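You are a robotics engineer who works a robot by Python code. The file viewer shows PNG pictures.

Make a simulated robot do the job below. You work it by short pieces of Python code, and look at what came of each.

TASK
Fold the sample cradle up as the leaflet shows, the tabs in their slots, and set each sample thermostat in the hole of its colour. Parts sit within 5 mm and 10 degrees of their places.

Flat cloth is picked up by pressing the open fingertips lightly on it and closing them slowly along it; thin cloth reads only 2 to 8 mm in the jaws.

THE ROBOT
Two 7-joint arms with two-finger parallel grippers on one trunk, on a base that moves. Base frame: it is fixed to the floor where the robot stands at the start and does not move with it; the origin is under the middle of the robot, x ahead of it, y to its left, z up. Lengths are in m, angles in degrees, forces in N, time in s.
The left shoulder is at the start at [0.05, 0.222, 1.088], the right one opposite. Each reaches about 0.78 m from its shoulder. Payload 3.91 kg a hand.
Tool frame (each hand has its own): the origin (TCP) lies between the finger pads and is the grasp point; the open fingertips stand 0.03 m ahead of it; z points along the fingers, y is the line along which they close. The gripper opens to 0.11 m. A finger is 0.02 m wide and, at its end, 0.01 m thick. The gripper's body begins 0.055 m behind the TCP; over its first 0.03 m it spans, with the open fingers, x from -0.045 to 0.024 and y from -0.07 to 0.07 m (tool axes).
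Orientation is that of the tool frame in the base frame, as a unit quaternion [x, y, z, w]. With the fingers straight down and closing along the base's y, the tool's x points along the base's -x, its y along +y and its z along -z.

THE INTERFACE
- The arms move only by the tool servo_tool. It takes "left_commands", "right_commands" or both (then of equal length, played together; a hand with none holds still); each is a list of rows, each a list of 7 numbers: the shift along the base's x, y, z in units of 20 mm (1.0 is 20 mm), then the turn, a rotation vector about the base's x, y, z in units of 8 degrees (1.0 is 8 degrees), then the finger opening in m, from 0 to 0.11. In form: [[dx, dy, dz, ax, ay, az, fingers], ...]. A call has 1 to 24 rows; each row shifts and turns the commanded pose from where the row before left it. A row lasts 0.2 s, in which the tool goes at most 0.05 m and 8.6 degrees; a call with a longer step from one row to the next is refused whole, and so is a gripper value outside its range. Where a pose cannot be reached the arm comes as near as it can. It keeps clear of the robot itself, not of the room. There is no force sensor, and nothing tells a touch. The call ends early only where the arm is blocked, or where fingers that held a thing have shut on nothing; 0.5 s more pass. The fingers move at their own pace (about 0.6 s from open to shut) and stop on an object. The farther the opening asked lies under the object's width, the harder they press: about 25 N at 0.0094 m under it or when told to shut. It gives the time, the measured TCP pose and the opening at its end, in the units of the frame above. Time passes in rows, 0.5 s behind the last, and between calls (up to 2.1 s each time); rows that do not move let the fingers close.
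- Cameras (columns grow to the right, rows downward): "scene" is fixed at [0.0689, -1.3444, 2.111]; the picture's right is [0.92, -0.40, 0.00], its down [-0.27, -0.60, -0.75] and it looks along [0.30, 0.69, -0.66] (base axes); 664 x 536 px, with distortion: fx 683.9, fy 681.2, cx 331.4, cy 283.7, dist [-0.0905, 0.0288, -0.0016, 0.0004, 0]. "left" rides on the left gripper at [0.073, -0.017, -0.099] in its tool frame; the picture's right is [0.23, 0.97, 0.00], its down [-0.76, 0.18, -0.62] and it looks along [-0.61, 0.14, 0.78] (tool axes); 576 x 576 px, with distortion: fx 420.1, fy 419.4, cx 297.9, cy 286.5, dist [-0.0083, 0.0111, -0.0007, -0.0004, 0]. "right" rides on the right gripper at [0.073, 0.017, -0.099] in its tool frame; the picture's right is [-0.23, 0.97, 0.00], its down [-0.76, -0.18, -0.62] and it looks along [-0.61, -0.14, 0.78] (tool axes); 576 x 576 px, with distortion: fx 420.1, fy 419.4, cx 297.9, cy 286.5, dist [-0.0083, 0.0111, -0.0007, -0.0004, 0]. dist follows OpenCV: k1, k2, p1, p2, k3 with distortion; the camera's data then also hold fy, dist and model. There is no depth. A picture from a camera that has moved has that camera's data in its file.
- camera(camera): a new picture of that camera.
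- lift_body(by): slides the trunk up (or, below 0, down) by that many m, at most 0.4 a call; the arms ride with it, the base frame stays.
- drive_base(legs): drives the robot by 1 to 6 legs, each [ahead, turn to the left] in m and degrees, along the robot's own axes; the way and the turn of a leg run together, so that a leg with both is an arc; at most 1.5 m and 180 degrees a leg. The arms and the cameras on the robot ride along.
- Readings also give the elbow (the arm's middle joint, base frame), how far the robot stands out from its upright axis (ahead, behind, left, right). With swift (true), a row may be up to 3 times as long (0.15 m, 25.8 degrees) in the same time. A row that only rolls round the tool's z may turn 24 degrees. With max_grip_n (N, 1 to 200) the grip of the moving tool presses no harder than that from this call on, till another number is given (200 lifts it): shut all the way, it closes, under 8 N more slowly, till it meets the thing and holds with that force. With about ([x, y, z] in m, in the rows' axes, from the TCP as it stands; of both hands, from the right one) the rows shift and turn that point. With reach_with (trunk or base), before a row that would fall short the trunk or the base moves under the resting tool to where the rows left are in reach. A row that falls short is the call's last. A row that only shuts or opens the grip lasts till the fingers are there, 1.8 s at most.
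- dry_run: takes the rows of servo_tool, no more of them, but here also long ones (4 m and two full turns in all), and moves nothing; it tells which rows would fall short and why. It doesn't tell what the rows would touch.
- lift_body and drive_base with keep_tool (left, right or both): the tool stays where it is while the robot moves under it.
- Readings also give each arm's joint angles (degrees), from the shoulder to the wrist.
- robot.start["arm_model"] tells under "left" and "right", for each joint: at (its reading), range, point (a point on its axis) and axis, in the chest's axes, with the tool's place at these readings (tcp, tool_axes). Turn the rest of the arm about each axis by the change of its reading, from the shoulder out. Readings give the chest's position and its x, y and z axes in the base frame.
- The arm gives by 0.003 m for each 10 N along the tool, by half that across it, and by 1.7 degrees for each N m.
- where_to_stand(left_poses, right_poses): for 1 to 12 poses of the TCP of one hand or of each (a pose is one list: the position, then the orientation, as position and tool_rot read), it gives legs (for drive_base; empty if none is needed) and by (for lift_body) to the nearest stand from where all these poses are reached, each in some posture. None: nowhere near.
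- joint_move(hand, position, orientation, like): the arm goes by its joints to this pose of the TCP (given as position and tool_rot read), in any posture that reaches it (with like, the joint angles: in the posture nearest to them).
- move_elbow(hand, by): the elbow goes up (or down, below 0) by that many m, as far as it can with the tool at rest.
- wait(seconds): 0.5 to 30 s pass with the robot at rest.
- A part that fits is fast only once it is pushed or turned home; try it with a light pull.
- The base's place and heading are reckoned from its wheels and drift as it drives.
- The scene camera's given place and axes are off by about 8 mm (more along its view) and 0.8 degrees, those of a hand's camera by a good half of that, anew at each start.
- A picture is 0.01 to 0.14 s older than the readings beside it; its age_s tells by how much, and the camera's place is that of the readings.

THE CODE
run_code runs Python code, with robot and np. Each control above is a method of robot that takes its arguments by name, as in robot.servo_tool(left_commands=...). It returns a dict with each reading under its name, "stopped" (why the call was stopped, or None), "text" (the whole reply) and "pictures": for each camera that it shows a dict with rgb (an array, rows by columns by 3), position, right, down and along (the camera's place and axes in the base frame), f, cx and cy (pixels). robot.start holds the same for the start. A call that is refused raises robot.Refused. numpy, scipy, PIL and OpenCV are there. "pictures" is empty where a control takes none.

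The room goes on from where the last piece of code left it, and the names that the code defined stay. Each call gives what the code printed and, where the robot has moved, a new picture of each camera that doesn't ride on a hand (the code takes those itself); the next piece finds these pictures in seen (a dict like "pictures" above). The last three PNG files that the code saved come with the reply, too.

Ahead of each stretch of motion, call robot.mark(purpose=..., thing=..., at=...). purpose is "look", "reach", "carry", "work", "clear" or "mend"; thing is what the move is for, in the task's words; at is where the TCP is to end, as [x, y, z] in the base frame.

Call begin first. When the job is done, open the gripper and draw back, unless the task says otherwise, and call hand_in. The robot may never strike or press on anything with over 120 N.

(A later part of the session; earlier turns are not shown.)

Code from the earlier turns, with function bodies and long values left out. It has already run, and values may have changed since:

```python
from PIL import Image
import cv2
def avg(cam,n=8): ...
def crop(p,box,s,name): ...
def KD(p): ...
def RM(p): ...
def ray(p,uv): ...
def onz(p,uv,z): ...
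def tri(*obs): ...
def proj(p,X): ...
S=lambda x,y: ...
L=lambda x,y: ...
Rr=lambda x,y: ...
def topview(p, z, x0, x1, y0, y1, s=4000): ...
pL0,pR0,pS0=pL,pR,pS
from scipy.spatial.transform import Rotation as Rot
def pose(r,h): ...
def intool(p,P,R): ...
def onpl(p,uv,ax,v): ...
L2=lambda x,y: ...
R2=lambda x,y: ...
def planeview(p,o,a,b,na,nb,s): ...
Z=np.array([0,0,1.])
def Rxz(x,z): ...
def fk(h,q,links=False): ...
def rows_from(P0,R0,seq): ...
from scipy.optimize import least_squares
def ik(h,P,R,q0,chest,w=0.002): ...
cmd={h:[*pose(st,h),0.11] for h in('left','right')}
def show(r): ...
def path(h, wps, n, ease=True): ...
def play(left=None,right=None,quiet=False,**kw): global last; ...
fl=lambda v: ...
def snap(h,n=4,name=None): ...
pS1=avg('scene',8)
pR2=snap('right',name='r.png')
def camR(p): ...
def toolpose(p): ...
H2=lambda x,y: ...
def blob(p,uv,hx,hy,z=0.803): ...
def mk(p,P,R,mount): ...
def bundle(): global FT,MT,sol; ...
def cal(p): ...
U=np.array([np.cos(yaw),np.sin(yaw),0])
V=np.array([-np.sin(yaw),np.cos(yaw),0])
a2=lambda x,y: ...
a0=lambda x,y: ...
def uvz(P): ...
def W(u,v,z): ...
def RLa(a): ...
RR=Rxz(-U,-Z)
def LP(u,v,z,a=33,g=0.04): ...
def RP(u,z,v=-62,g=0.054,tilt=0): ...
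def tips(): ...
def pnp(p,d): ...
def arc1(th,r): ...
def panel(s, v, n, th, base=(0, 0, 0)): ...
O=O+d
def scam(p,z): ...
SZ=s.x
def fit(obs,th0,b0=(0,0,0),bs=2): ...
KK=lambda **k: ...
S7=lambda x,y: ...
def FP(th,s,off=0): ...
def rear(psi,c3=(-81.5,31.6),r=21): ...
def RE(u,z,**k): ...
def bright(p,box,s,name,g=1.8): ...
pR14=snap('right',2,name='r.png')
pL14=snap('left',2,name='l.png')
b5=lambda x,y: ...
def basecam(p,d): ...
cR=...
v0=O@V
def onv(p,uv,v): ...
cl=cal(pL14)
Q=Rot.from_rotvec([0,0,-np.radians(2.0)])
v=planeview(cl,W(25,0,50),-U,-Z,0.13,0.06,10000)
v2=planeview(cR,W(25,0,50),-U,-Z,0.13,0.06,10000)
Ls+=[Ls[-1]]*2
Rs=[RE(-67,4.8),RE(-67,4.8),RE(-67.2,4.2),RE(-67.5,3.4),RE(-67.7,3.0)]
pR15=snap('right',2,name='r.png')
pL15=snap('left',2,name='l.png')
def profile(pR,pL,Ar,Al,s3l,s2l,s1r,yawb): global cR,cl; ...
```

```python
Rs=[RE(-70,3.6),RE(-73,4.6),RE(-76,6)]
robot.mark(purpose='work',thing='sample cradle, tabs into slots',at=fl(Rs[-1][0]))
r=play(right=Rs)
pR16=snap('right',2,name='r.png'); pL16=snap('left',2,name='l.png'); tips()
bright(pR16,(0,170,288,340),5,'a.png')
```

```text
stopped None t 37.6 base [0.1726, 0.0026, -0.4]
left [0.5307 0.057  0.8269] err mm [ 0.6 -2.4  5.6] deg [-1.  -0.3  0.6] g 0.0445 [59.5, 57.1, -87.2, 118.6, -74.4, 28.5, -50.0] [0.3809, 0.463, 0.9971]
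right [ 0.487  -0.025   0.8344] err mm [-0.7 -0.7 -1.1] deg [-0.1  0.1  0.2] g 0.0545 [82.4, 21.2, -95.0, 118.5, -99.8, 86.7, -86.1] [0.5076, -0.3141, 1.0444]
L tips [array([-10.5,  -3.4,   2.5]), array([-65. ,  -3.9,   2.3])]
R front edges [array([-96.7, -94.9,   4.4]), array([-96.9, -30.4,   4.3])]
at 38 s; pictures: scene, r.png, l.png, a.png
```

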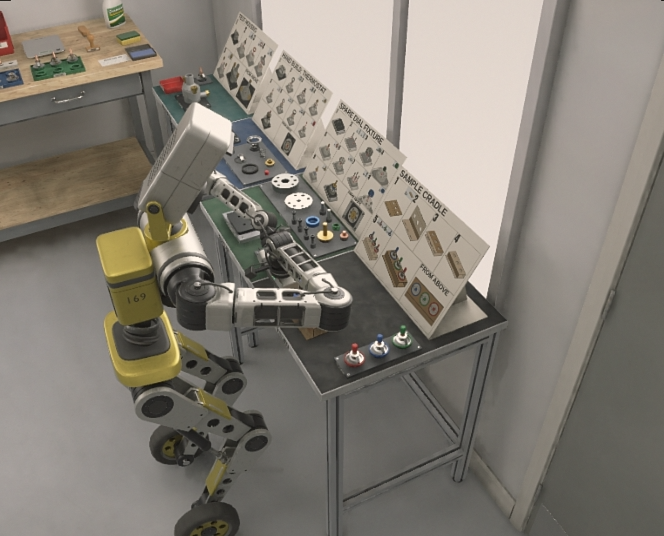

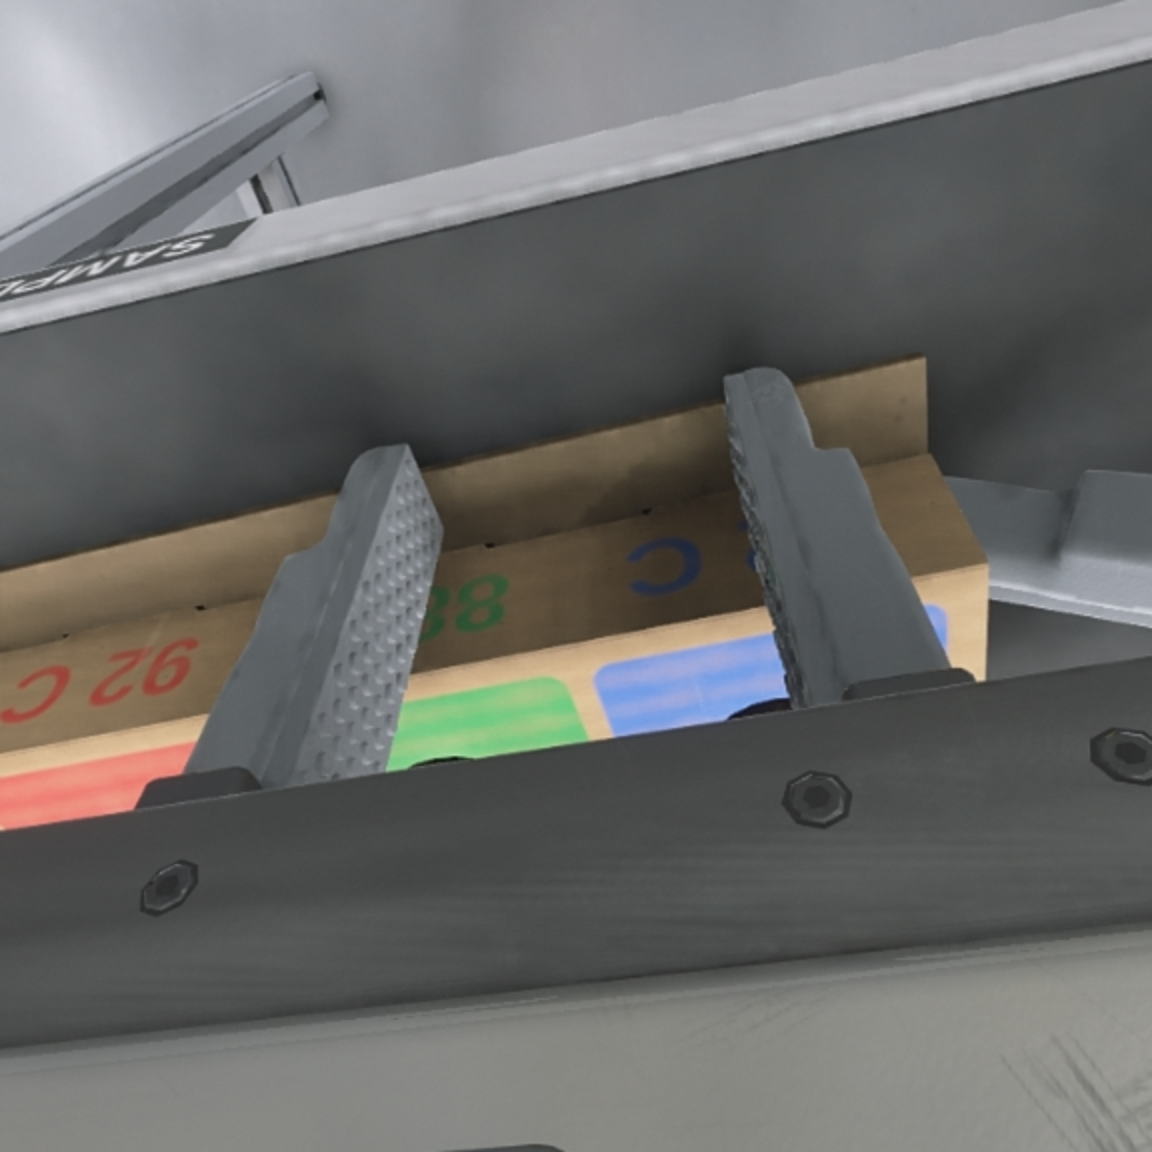

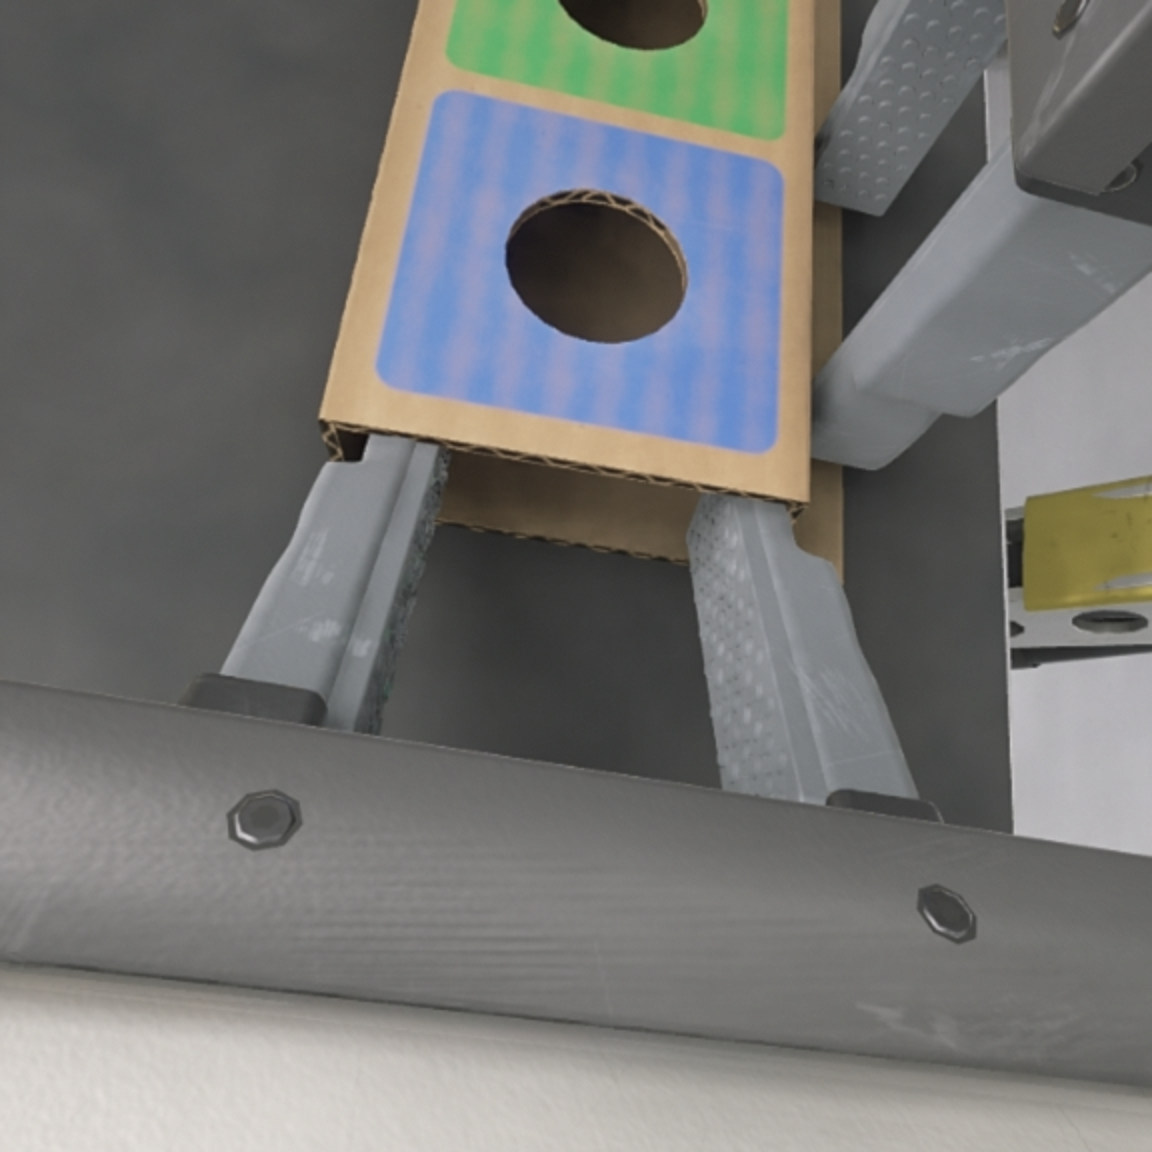

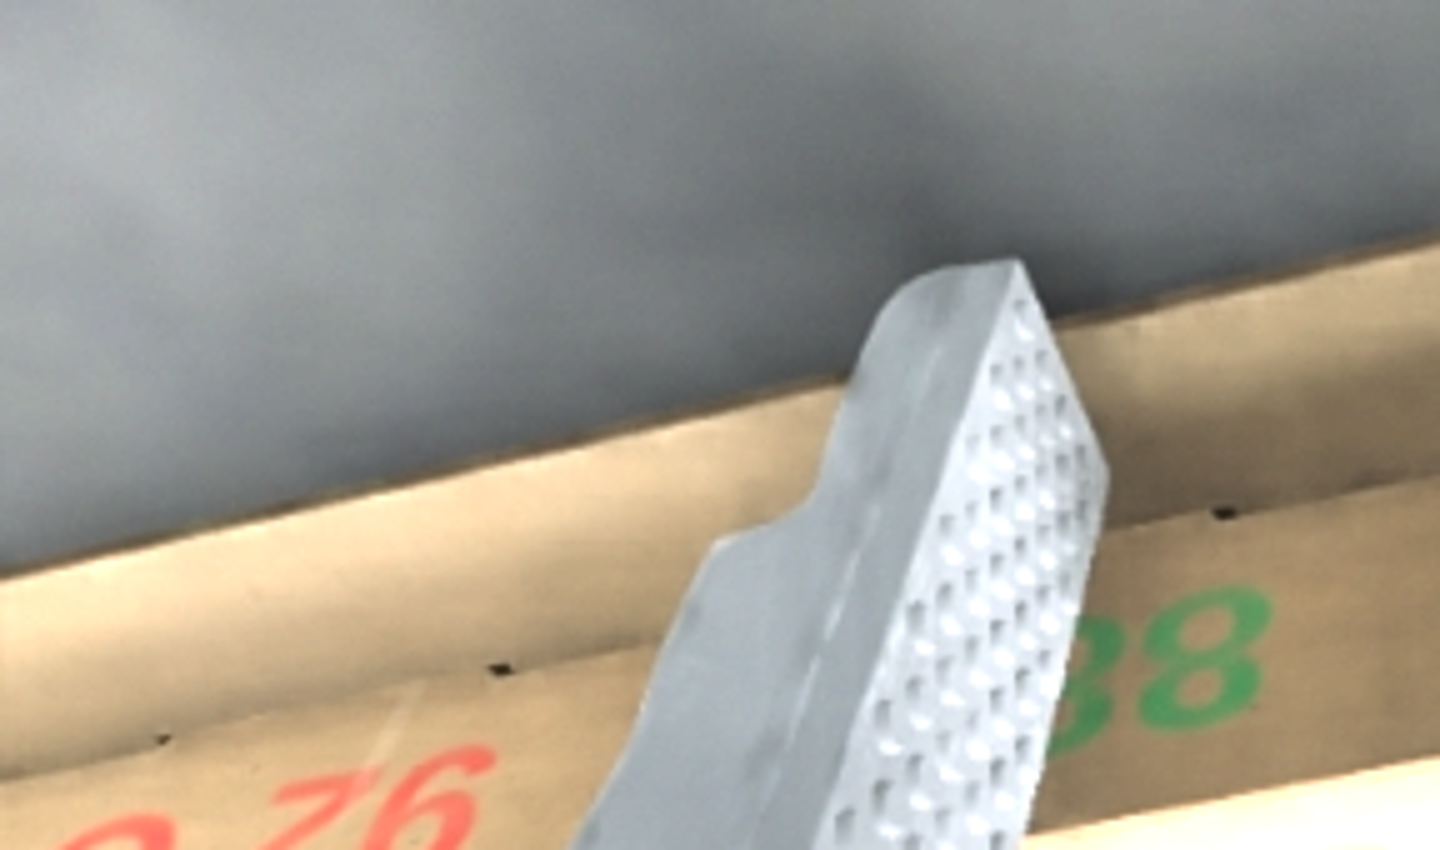

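```python
Rs=path('right',[RP(-98,22,v=-68),RP(-94,40,v=-80),RP(-82,45,v=-92),RP(-71,41,v=-100),RP(-70,33,v=-100)],9)
Rs+=[RP(-70,32.5,v=-100),RP(-70,32,v=-100),RP(-70,31.5,v=-100),RP(-70,30.5,v=-100),RP(-70,29,v=-100),RP(-70,27.5,v=-100),RP(-70,26.5,v=-100),RP(-70,26.5,v=-100)]
l=LP(-38.5,-0.8,-3.5,g=0.046)
Ls=[l]*9+[LP(-38,-0.8,1,g=0.04),LP(-38,3,3.5,g=0.04),LP(-38,12,8,g=0.04),LP(-38,28,19,g=0.04),LP(-38,48,36,g=0.04),LP(-38,66,54,g=0.04),LP(-38,78,68,g=0.04),LP(-38,84,75,g=0.04)]
robot.mark(purpose='work',thing='sample cradle, press tabs home',at=fl(Rs[-1][0]))
r=play(left=Ls,right=Rs)
pR17=snap('right',2,name='r.png'); pL17=snap('left',4,name='l.png'); tips()
```

```text
stopped None t 42.0 base [0.1726, 0.0026, -0.4]
left [0.5238 0.1427 0.8975] err mm [-1.4 -1.4 -2.3] deg [-0.2  0.  -0. ] g 0.0402 [61.2, 74.9, -76.1, 123.8, -55.1, 43.0, -62.3] [0.3128, 0.5038, 1.0427]
right [ 0.5145 -0.0605  0.8633] err mm [-1.6  0.1  6.7] deg [ 0.  -0.2  0.3] g 0.0544 [85.2, 28.8, -91.7, 118.6, -95.7, 88.5, -94.1] [0.4952, -0.3479, 1.0599]
L tips [array([-14.4,  82.6,  72.7]), array([-64.6,  82.6,  72.8])]
R front edges [array([ -71.3, -132. ,   33.2]), array([-71.6, -67.6,  33.2])]
at 42 s; pictures: scene, r.png, l.png
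```

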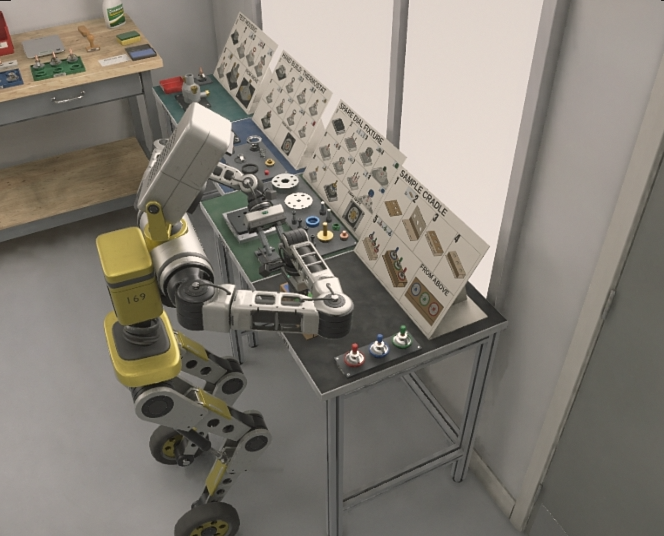

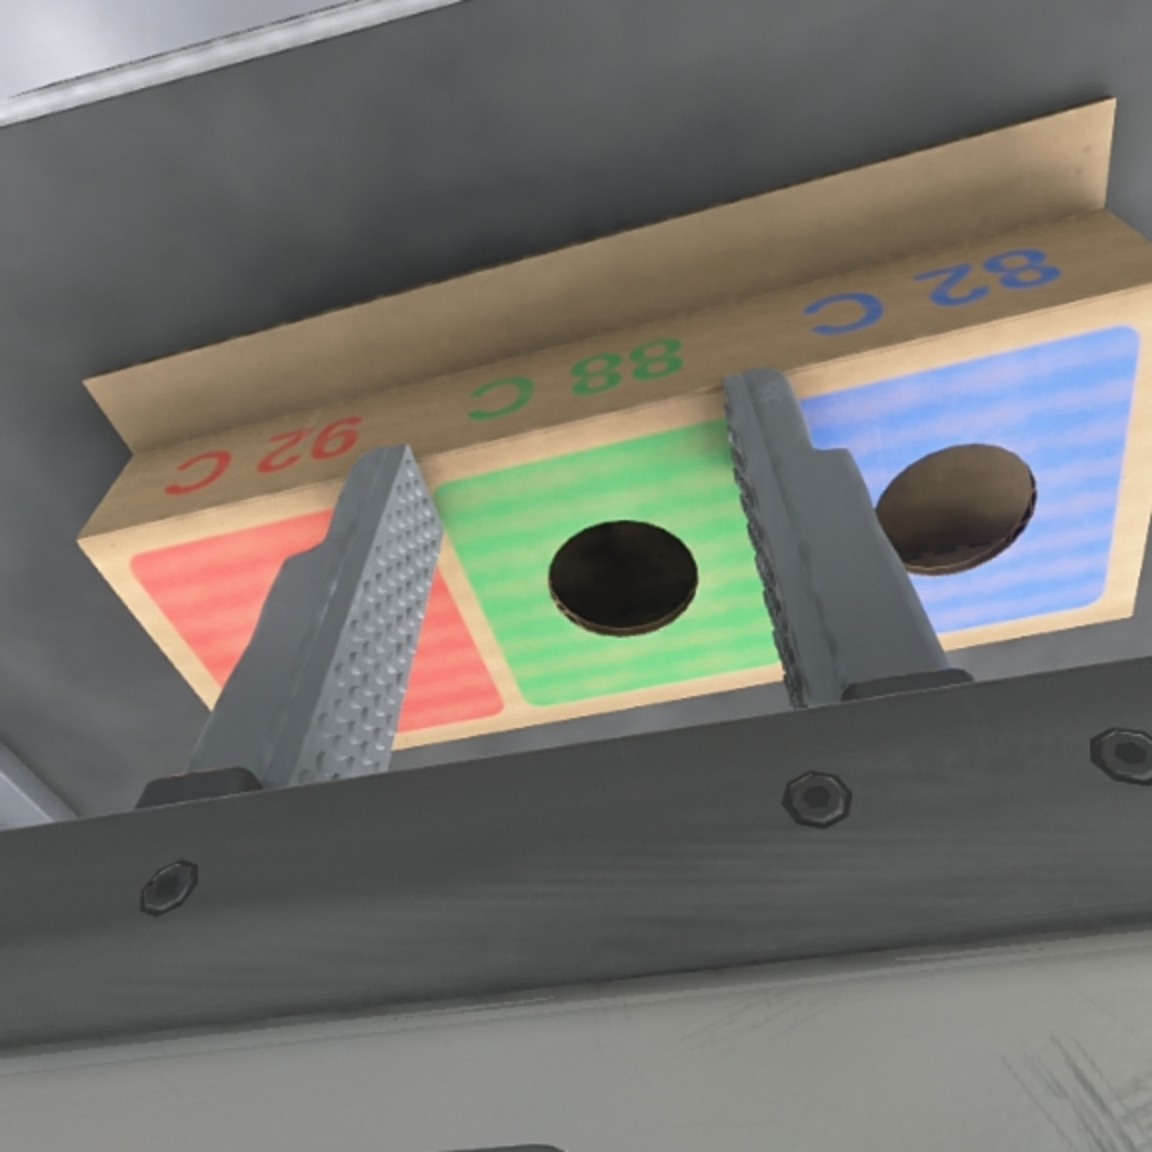

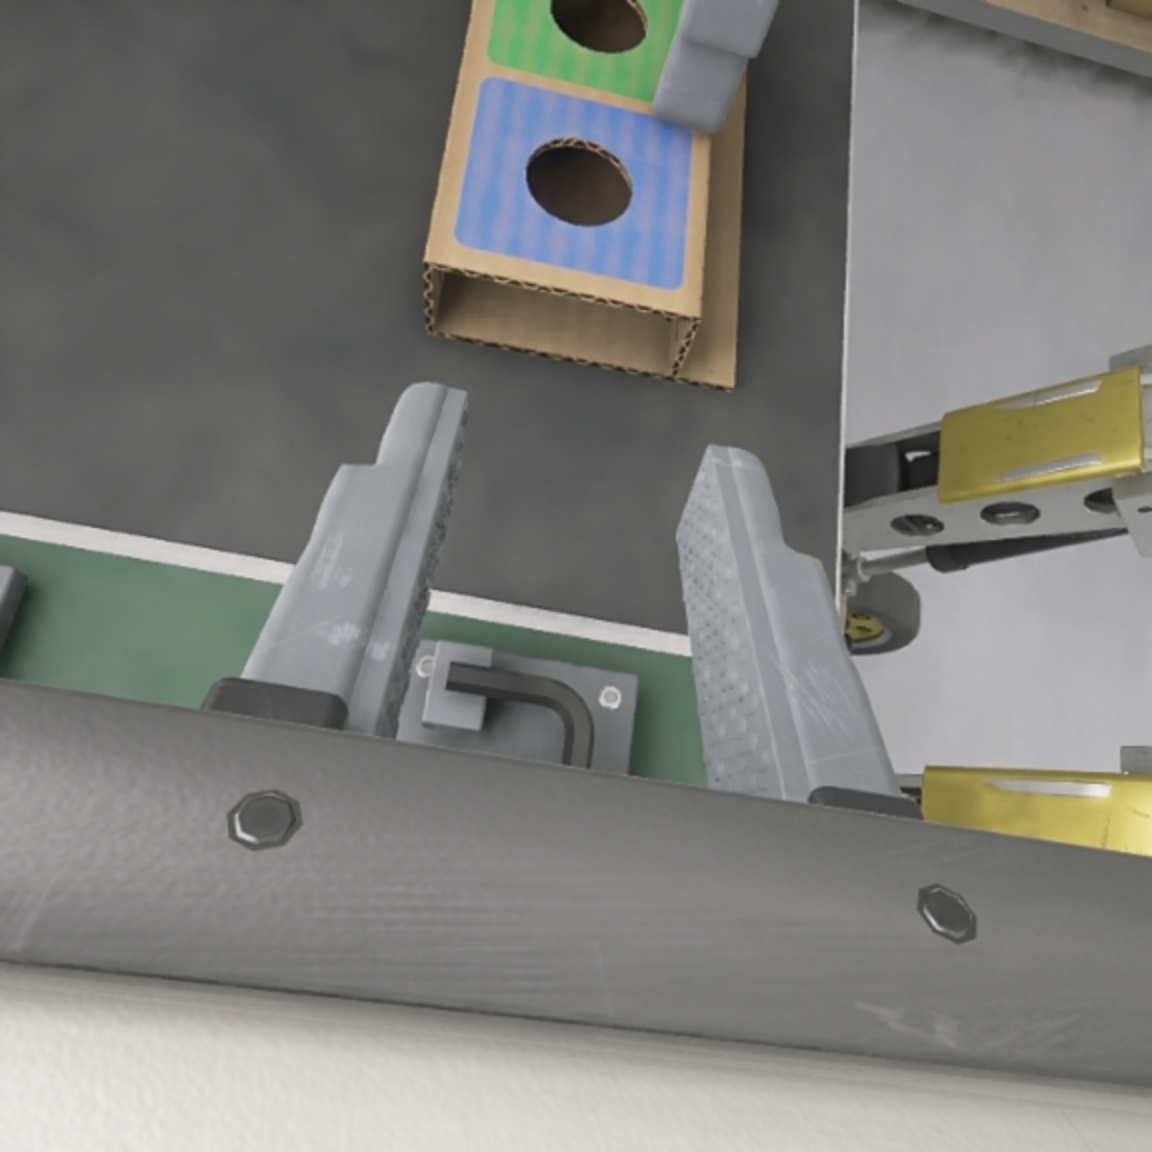

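```python
cS=scam(pS0,SZ); c0=cal(pR0); c0['position']=c0['position']+[-0.001,0,0]
TH={}
for nm,a,b in(('red',S(719,718),Rr(418,1026)),('blue',S(921,644),Rr(467,1236))):
    X,e=tri((cS,a),(c0,b)); TH[nm]=X; print(nm,X,uvz(X),e)
TH['green']=onz(cS,S(1106,573),TH['blue'][2]); print(TH['green'],uvz(TH['green']))
for nm,a,b in(('red',S(717,822),Rr(394,908)),('blue',S(914,747),Rr(443,1115))):
    X,e=tri((cS,a),(c0,b)); print(nm,'flange',uvz(X),e)
cl=cal(pL17); Aw=onz(cl,H2(735,386),O[2]+.003); print('A',uvz(Aw))
Image.fromarray(planeview(cl,Aw+0.115*U+0.047*Z,-U,-Z,0.13,0.06,10000)).save('a.png')
crop(pS1,(335,315,420,375),14,'r.png'); crop(pR2,(95,270,420,400),4,'l.png')
```

```text
red [ 0.5782 -0.2879  0.8701] [ -12.2628 -330.7534   70.0137] [np.float64(0.000973973053005289), np.float64(0.0009739730530053469)]
blue [ 0.6504 -0.2837  0.8692] [  60.0783 -331.0856   69.0872] [np.float64(0.0008981443697927842), np.float64(0.0008981443697928561)]
[ 0.7194 -0.2784  0.8692] [ 129.2607 -330.0487   69.0872]
red flange [ -11.6529 -330.5442   22.4543] [np.float64(0.00017757691736088542), np.float64(0.00017757691736116087)]
blue flange [  60.2604 -330.7563   22.4195] [np.float64(0.00012595725919561481), np.float64(0.0001259572591952262)]
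A [-91.3051  -0.5723   3.    ]
at 42 s; pictures: a.png, r.png, l.png
```

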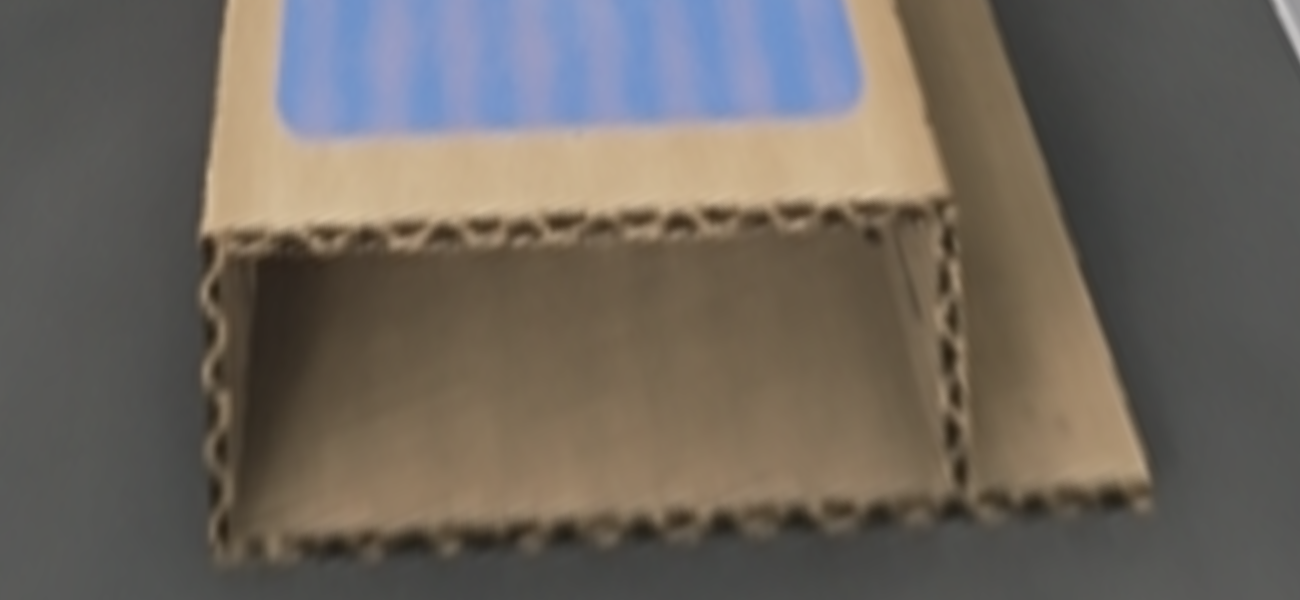

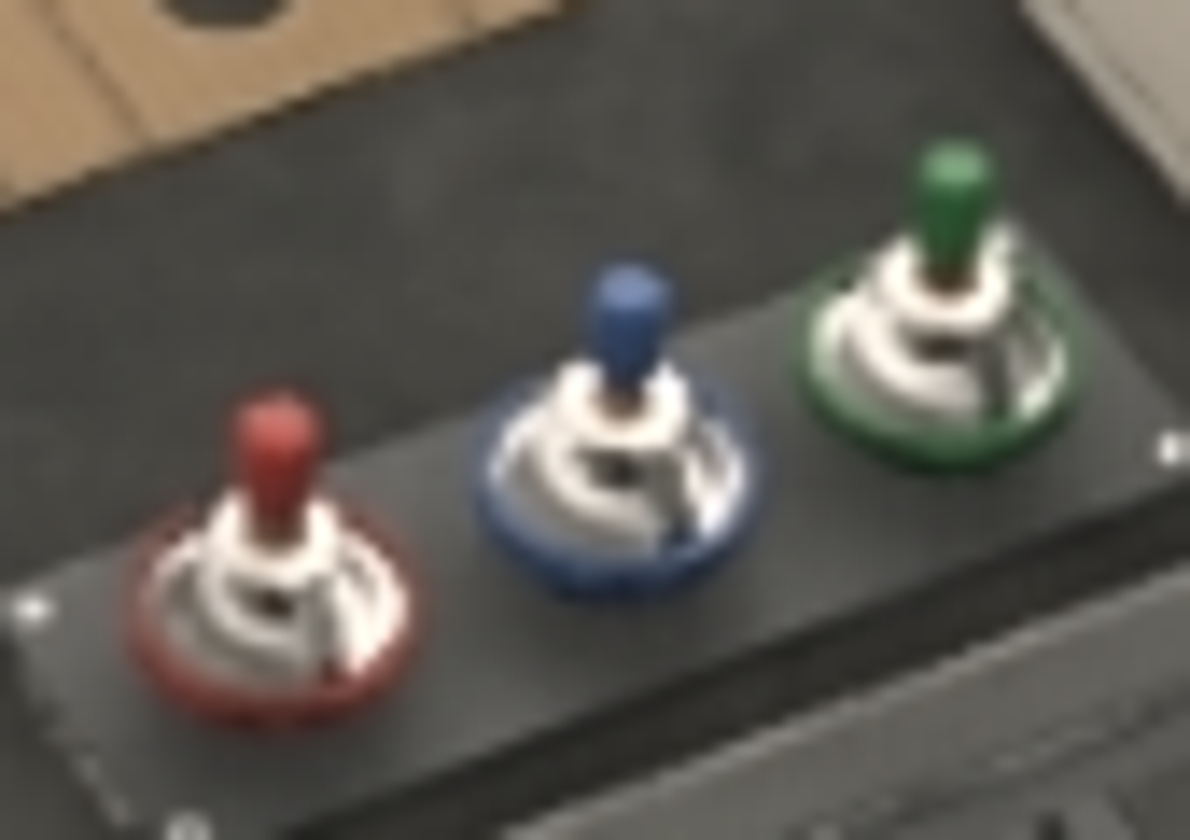

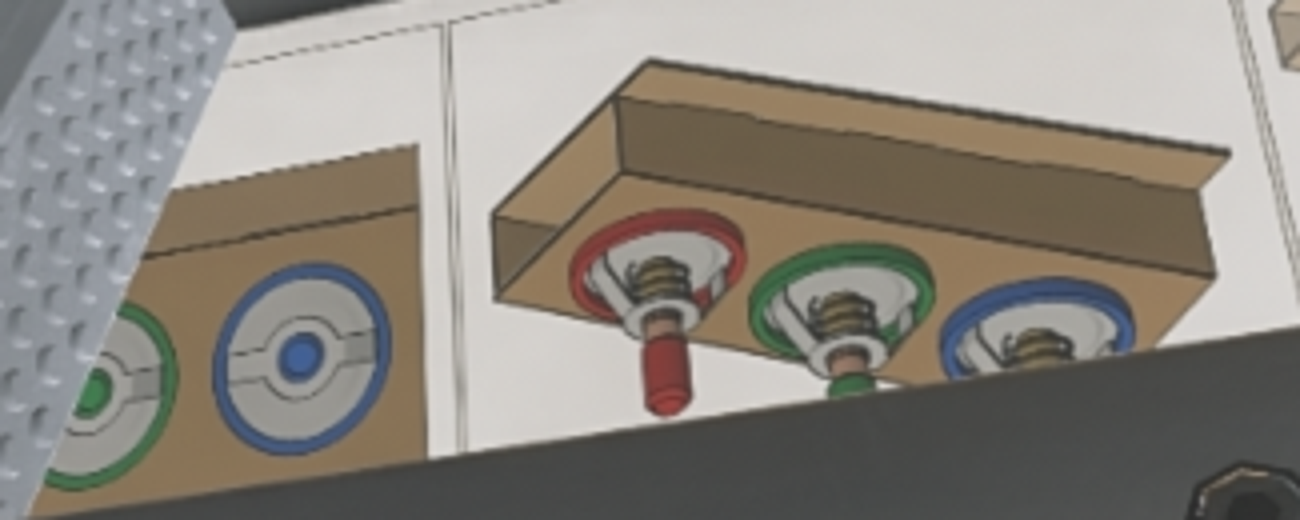

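```python
def TP(u,v,z,g,yw=0):  # fingertip centre
    R=Rot.from_rotvec([0,0,np.radians(yw)])*RR; return (W(u,v,z)+0.03*Z,R,g)
def smooth(seq,start,k=2):
    P=np.array([start]+[s[0] for s in seq])
    for _ in range(k): P[1:-1]=0.25*P[:-2]+0.5*P[1:-1]+0.25*P[2:]
    return [(p,s[1],s[2]) for p,s in zip(P[1:],seq)]
seq=smooth(path('right',[TP(-61,-100,60,.054),TP(-48,-150,88,.04),TP(-20,-280,92,.04),TP(-12,-330.6,84,.04)],13),cmd['right'][0],1)
robot.mark(purpose='reach',thing='red sample thermostat',at=fl(seq[-1][0]))
r=play(right=seq)
pR18=snap('right',4,name='r.png'); pL18=snap('left',4,name='l.png')
pS18=avg('scene',4); crop(pS18,(275,240,425,390),7,'a.png')
```

```text
stopped None t 45.6 base [0.1726, 0.0026, -0.4]
left [0.5261 0.1426 0.8977] err mm [ 0.9 -1.5 -2.1] deg [-0.2  0.1 -0. ] g 0.0402 [61.3, 74.9, -76.0, 123.8, -55.1, 43.0, -62.3] [0.3128, 0.5038, 1.0427]
right [ 0.5787 -0.2875  0.9153] err mm [0.3 0.3 1.2] deg [-0.1  0.3  0.4] g 0.0404 [90.5, 65.2, -86.8, 112.3, -88.4, 93.5, -136.8] [0.3673, -0.4843, 1.088]
at 46 s; pictures: scene, r.png, l.png, a.png
```

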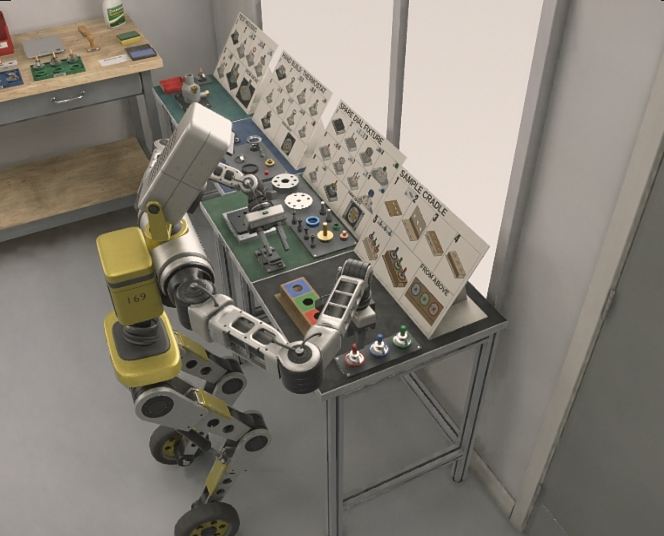

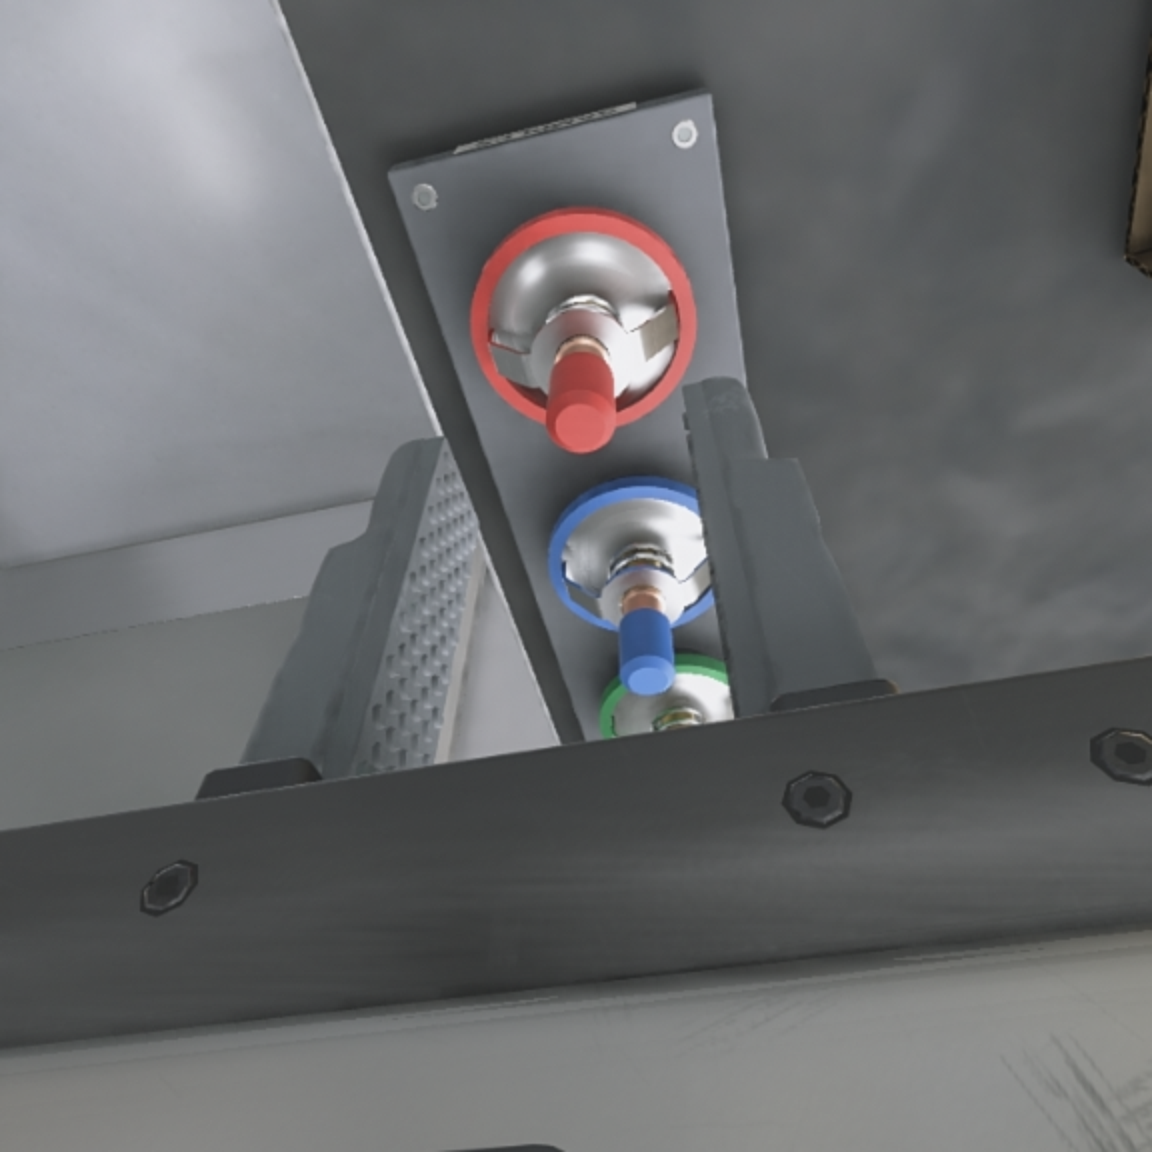

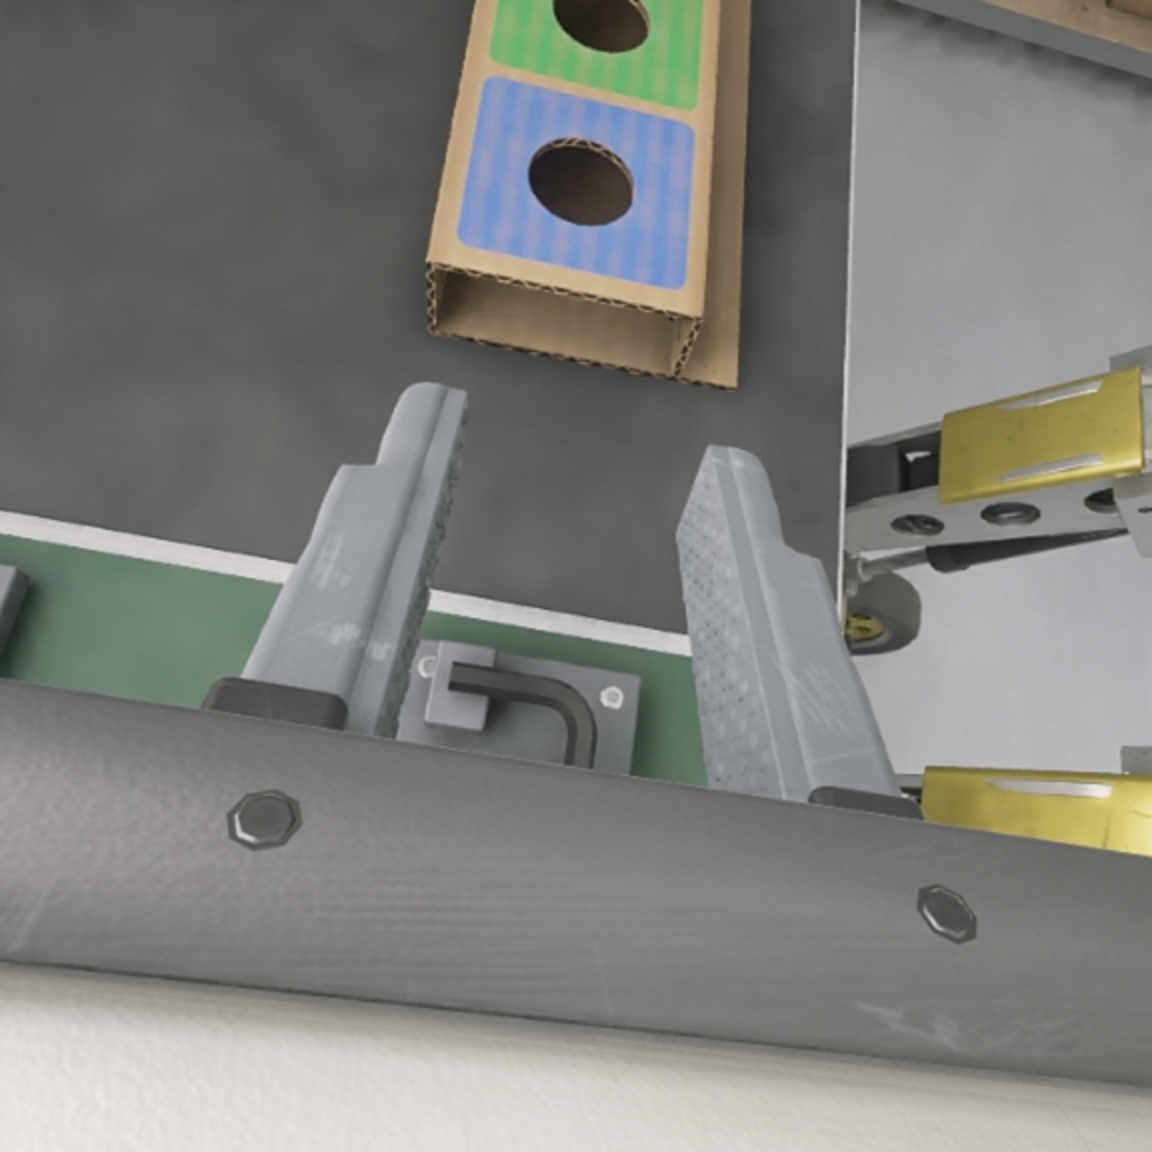

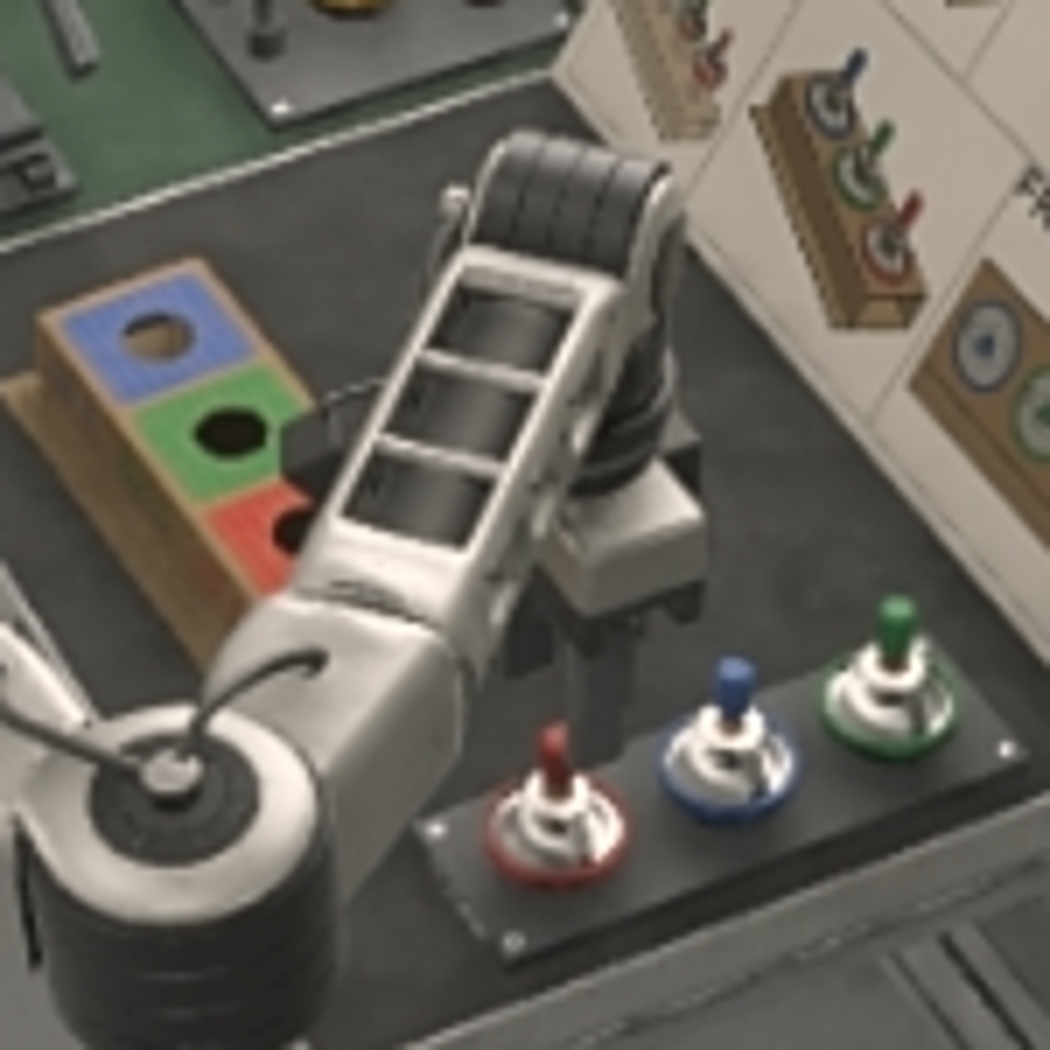

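```python
c=cal(pR18)
for nm,a,b in(('red',S(719,718),H2(580,426)),('blue',S(921,644),H2(648,680))):
    X,e=tri((cS,a),(c,b)); print(nm,uvz(X),e)
print('screw',uvz(tri((cS,S(579,828)),(c,H2(684,133)))[0]))
print('flange',uvz(tri((cS,S(717,822)),(c,H2(584,322)))[0]))
print('bridge',uvz(onz(c,H2(495,350),O[2]+.023)),uvz(onz(c,H2(676,316),O[2]+.023)))
for z in(44,48,52): print(z,proj(c,W(-12-7,-330.6,z))*2)
c17=cal(pR17)
print('A',uvz(onz(c17,H2(1115,98),O[2]+.003)),'B',uvz(onz(c17,H2(83,381),O[2]+.003)))
HO={}
for nm,uv in(('green',H2(624,578)),):
    im=topview(c17,O[2]+.033,0.5,0.6,-0.11,-0.01,8000); m=(im[...,1]<120).astype(np.uint8)
    X0=onz(c17,uv,O[2]+.033); n,lab=cv2.connectedComponents(m); m=(lab==lab[int((0.6-X0[0])*8000),int((-0.01-X0[1])*8000)]).astype(np.uint8)
    (cx,cy),rad=cv2.minEnclosingCircle(cv2.findNonZero(m)); print(nm,uvz([0.6-cy/8000,-0.01-cx/8000,O[2]+.033]),rad/8)
cl=cal(pL18); print('blue hole L',uvz(onz(cl,H2(581,180),O[2]+.033)),'R',uvz(onz(c17,H2(956,511),O[2]+.033)))
Image.fromarray(planeview(c,W(100,-280,23),-V,-U,0.1,0.16,7000)).save('a.png')
```

```text
red [ -11.368  -330.4149   70.7255] [np.float64(0.00023123837949430768), np.float64(0.0002312383794942654)]
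blue [  61.0571 -330.3936   69.7598] [np.float64(0.00044618668865775186), np.float64(0.0004461866886578007)]
screw [ -44.5788 -299.5143    6.2335]
flange [ -11.8041 -330.0006   21.7748]
bridge [ -10.7448 -352.4683   23.    ] [  -9.6162 -308.272    23.    ]
44 [[571.7171 332.5927]]
48 [[571.2772 340.1419]]
52 [[570.8214 347.9652]]
A [-91.4668   0.3217   3.    ] B [ -83.4297 -200.1585    3.    ]
green [-30.4312 -97.6717  33.    ] 15.128202438354492
blue hole L [-31.7379 -34.0988  33.    ] R [-33.5247 -32.8854  33.    ]
at 46 s; pictures: a.png
```

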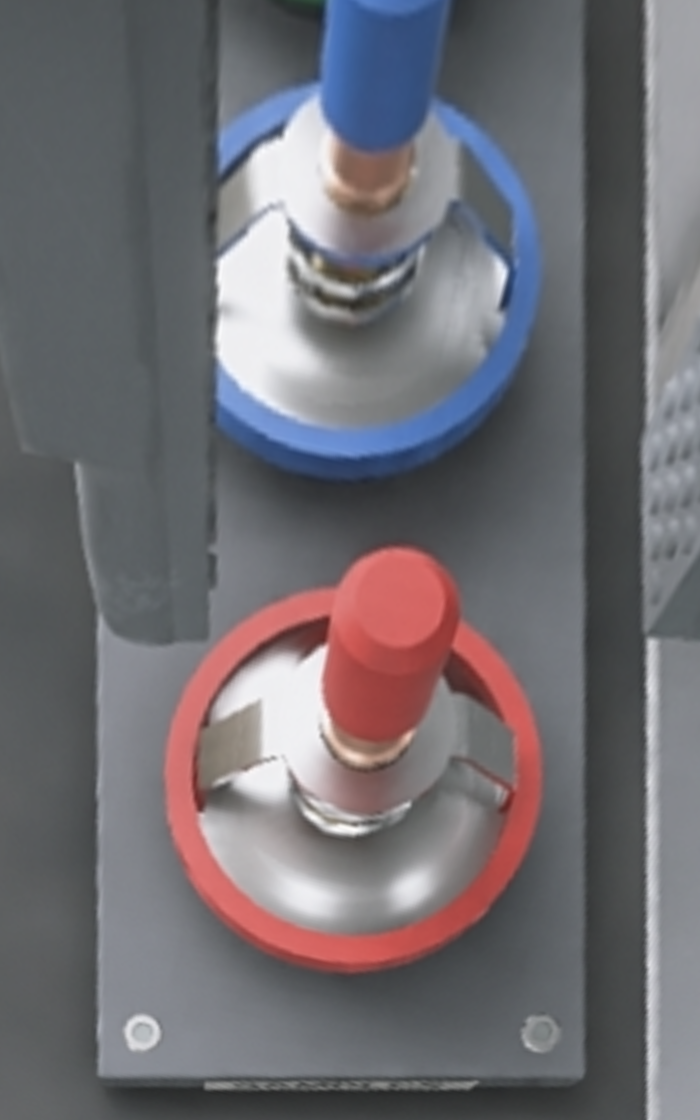

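```python
HO={'red':(-27.8,-161.7),'green':(-30.4,-97.7),'blue':(-33.0,-33.7)}
g=TP(-11.7,-330.4,53.5,.03)
robot.mark(purpose='reach',thing='red sample thermostat',at=fl(g[0]))
r=play(right=path('right',[g],4)+[(g[0],g[1],0.0)],max_grip_n=20)
if 0.007<r['right_grip_width']<0.018:
    u,v=HO['red']
    seq=smooth(path('right',[TP(-11.7,-330.4,92,0),TP(-14,-305,108,0,.3),TP(u+2,v-25,108,0,2),TP(u,v,98,0,2.3)],13),cmd['right'][0],1)
    robot.mark(purpose='carry',thing='red sample thermostat',at=fl(seq[-1][0]))
    r=play(right=seq)
pR19=snap('right',4,name='r.png'); pL19=snap('left',4,name='l.png')
pS19=avg('scene',4); crop(pS19,(275,240,425,390),7,'a.png')
```

```text
stopped None t 47.7 base [0.1726, 0.0026, -0.4]
left [0.5261 0.1426 0.8977] err mm [ 0.9 -1.5 -2.1] deg [-0.1  0.1  0. ] g 0.0402 [61.3, 74.9, -76.0, 123.8, -55.1, 43.0, -62.3] [0.3128, 0.5038, 1.0427]
right [ 0.5788 -0.2866  0.8823] err mm [ 0.1  1.  -1.3] deg [-0.1  0.2  0.3] g 0.0127 [86.8, 65.3, -88.4, 112.5, -91.7, 89.5, -136.9] [0.3654, -0.4816, 1.0754]
stopped None t 50.9 base [0.1726, 0.0026, -0.4]
left [0.5261 0.1426 0.8976] err mm [ 0.9 -1.5 -2.2] deg [-0.2  0.  -0. ] g 0.0402 [63.5, 75.0, -78.6, 123.8, -54.4, 42.5, -62.8] [0.3155, 0.5042, 1.0453]
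right [ 0.5521 -0.1196  0.9286] err mm [0.  0.6 0.5] deg [-0.1 -0.  -0.1] g 0.0127 [93.2, 39.2, -87.0, 116.3, -85.6, 93.5, -108.7] [0.469, -0.3957, 1.0997]
at 51 s; pictures: scene, r.png, l.png, a.png
```

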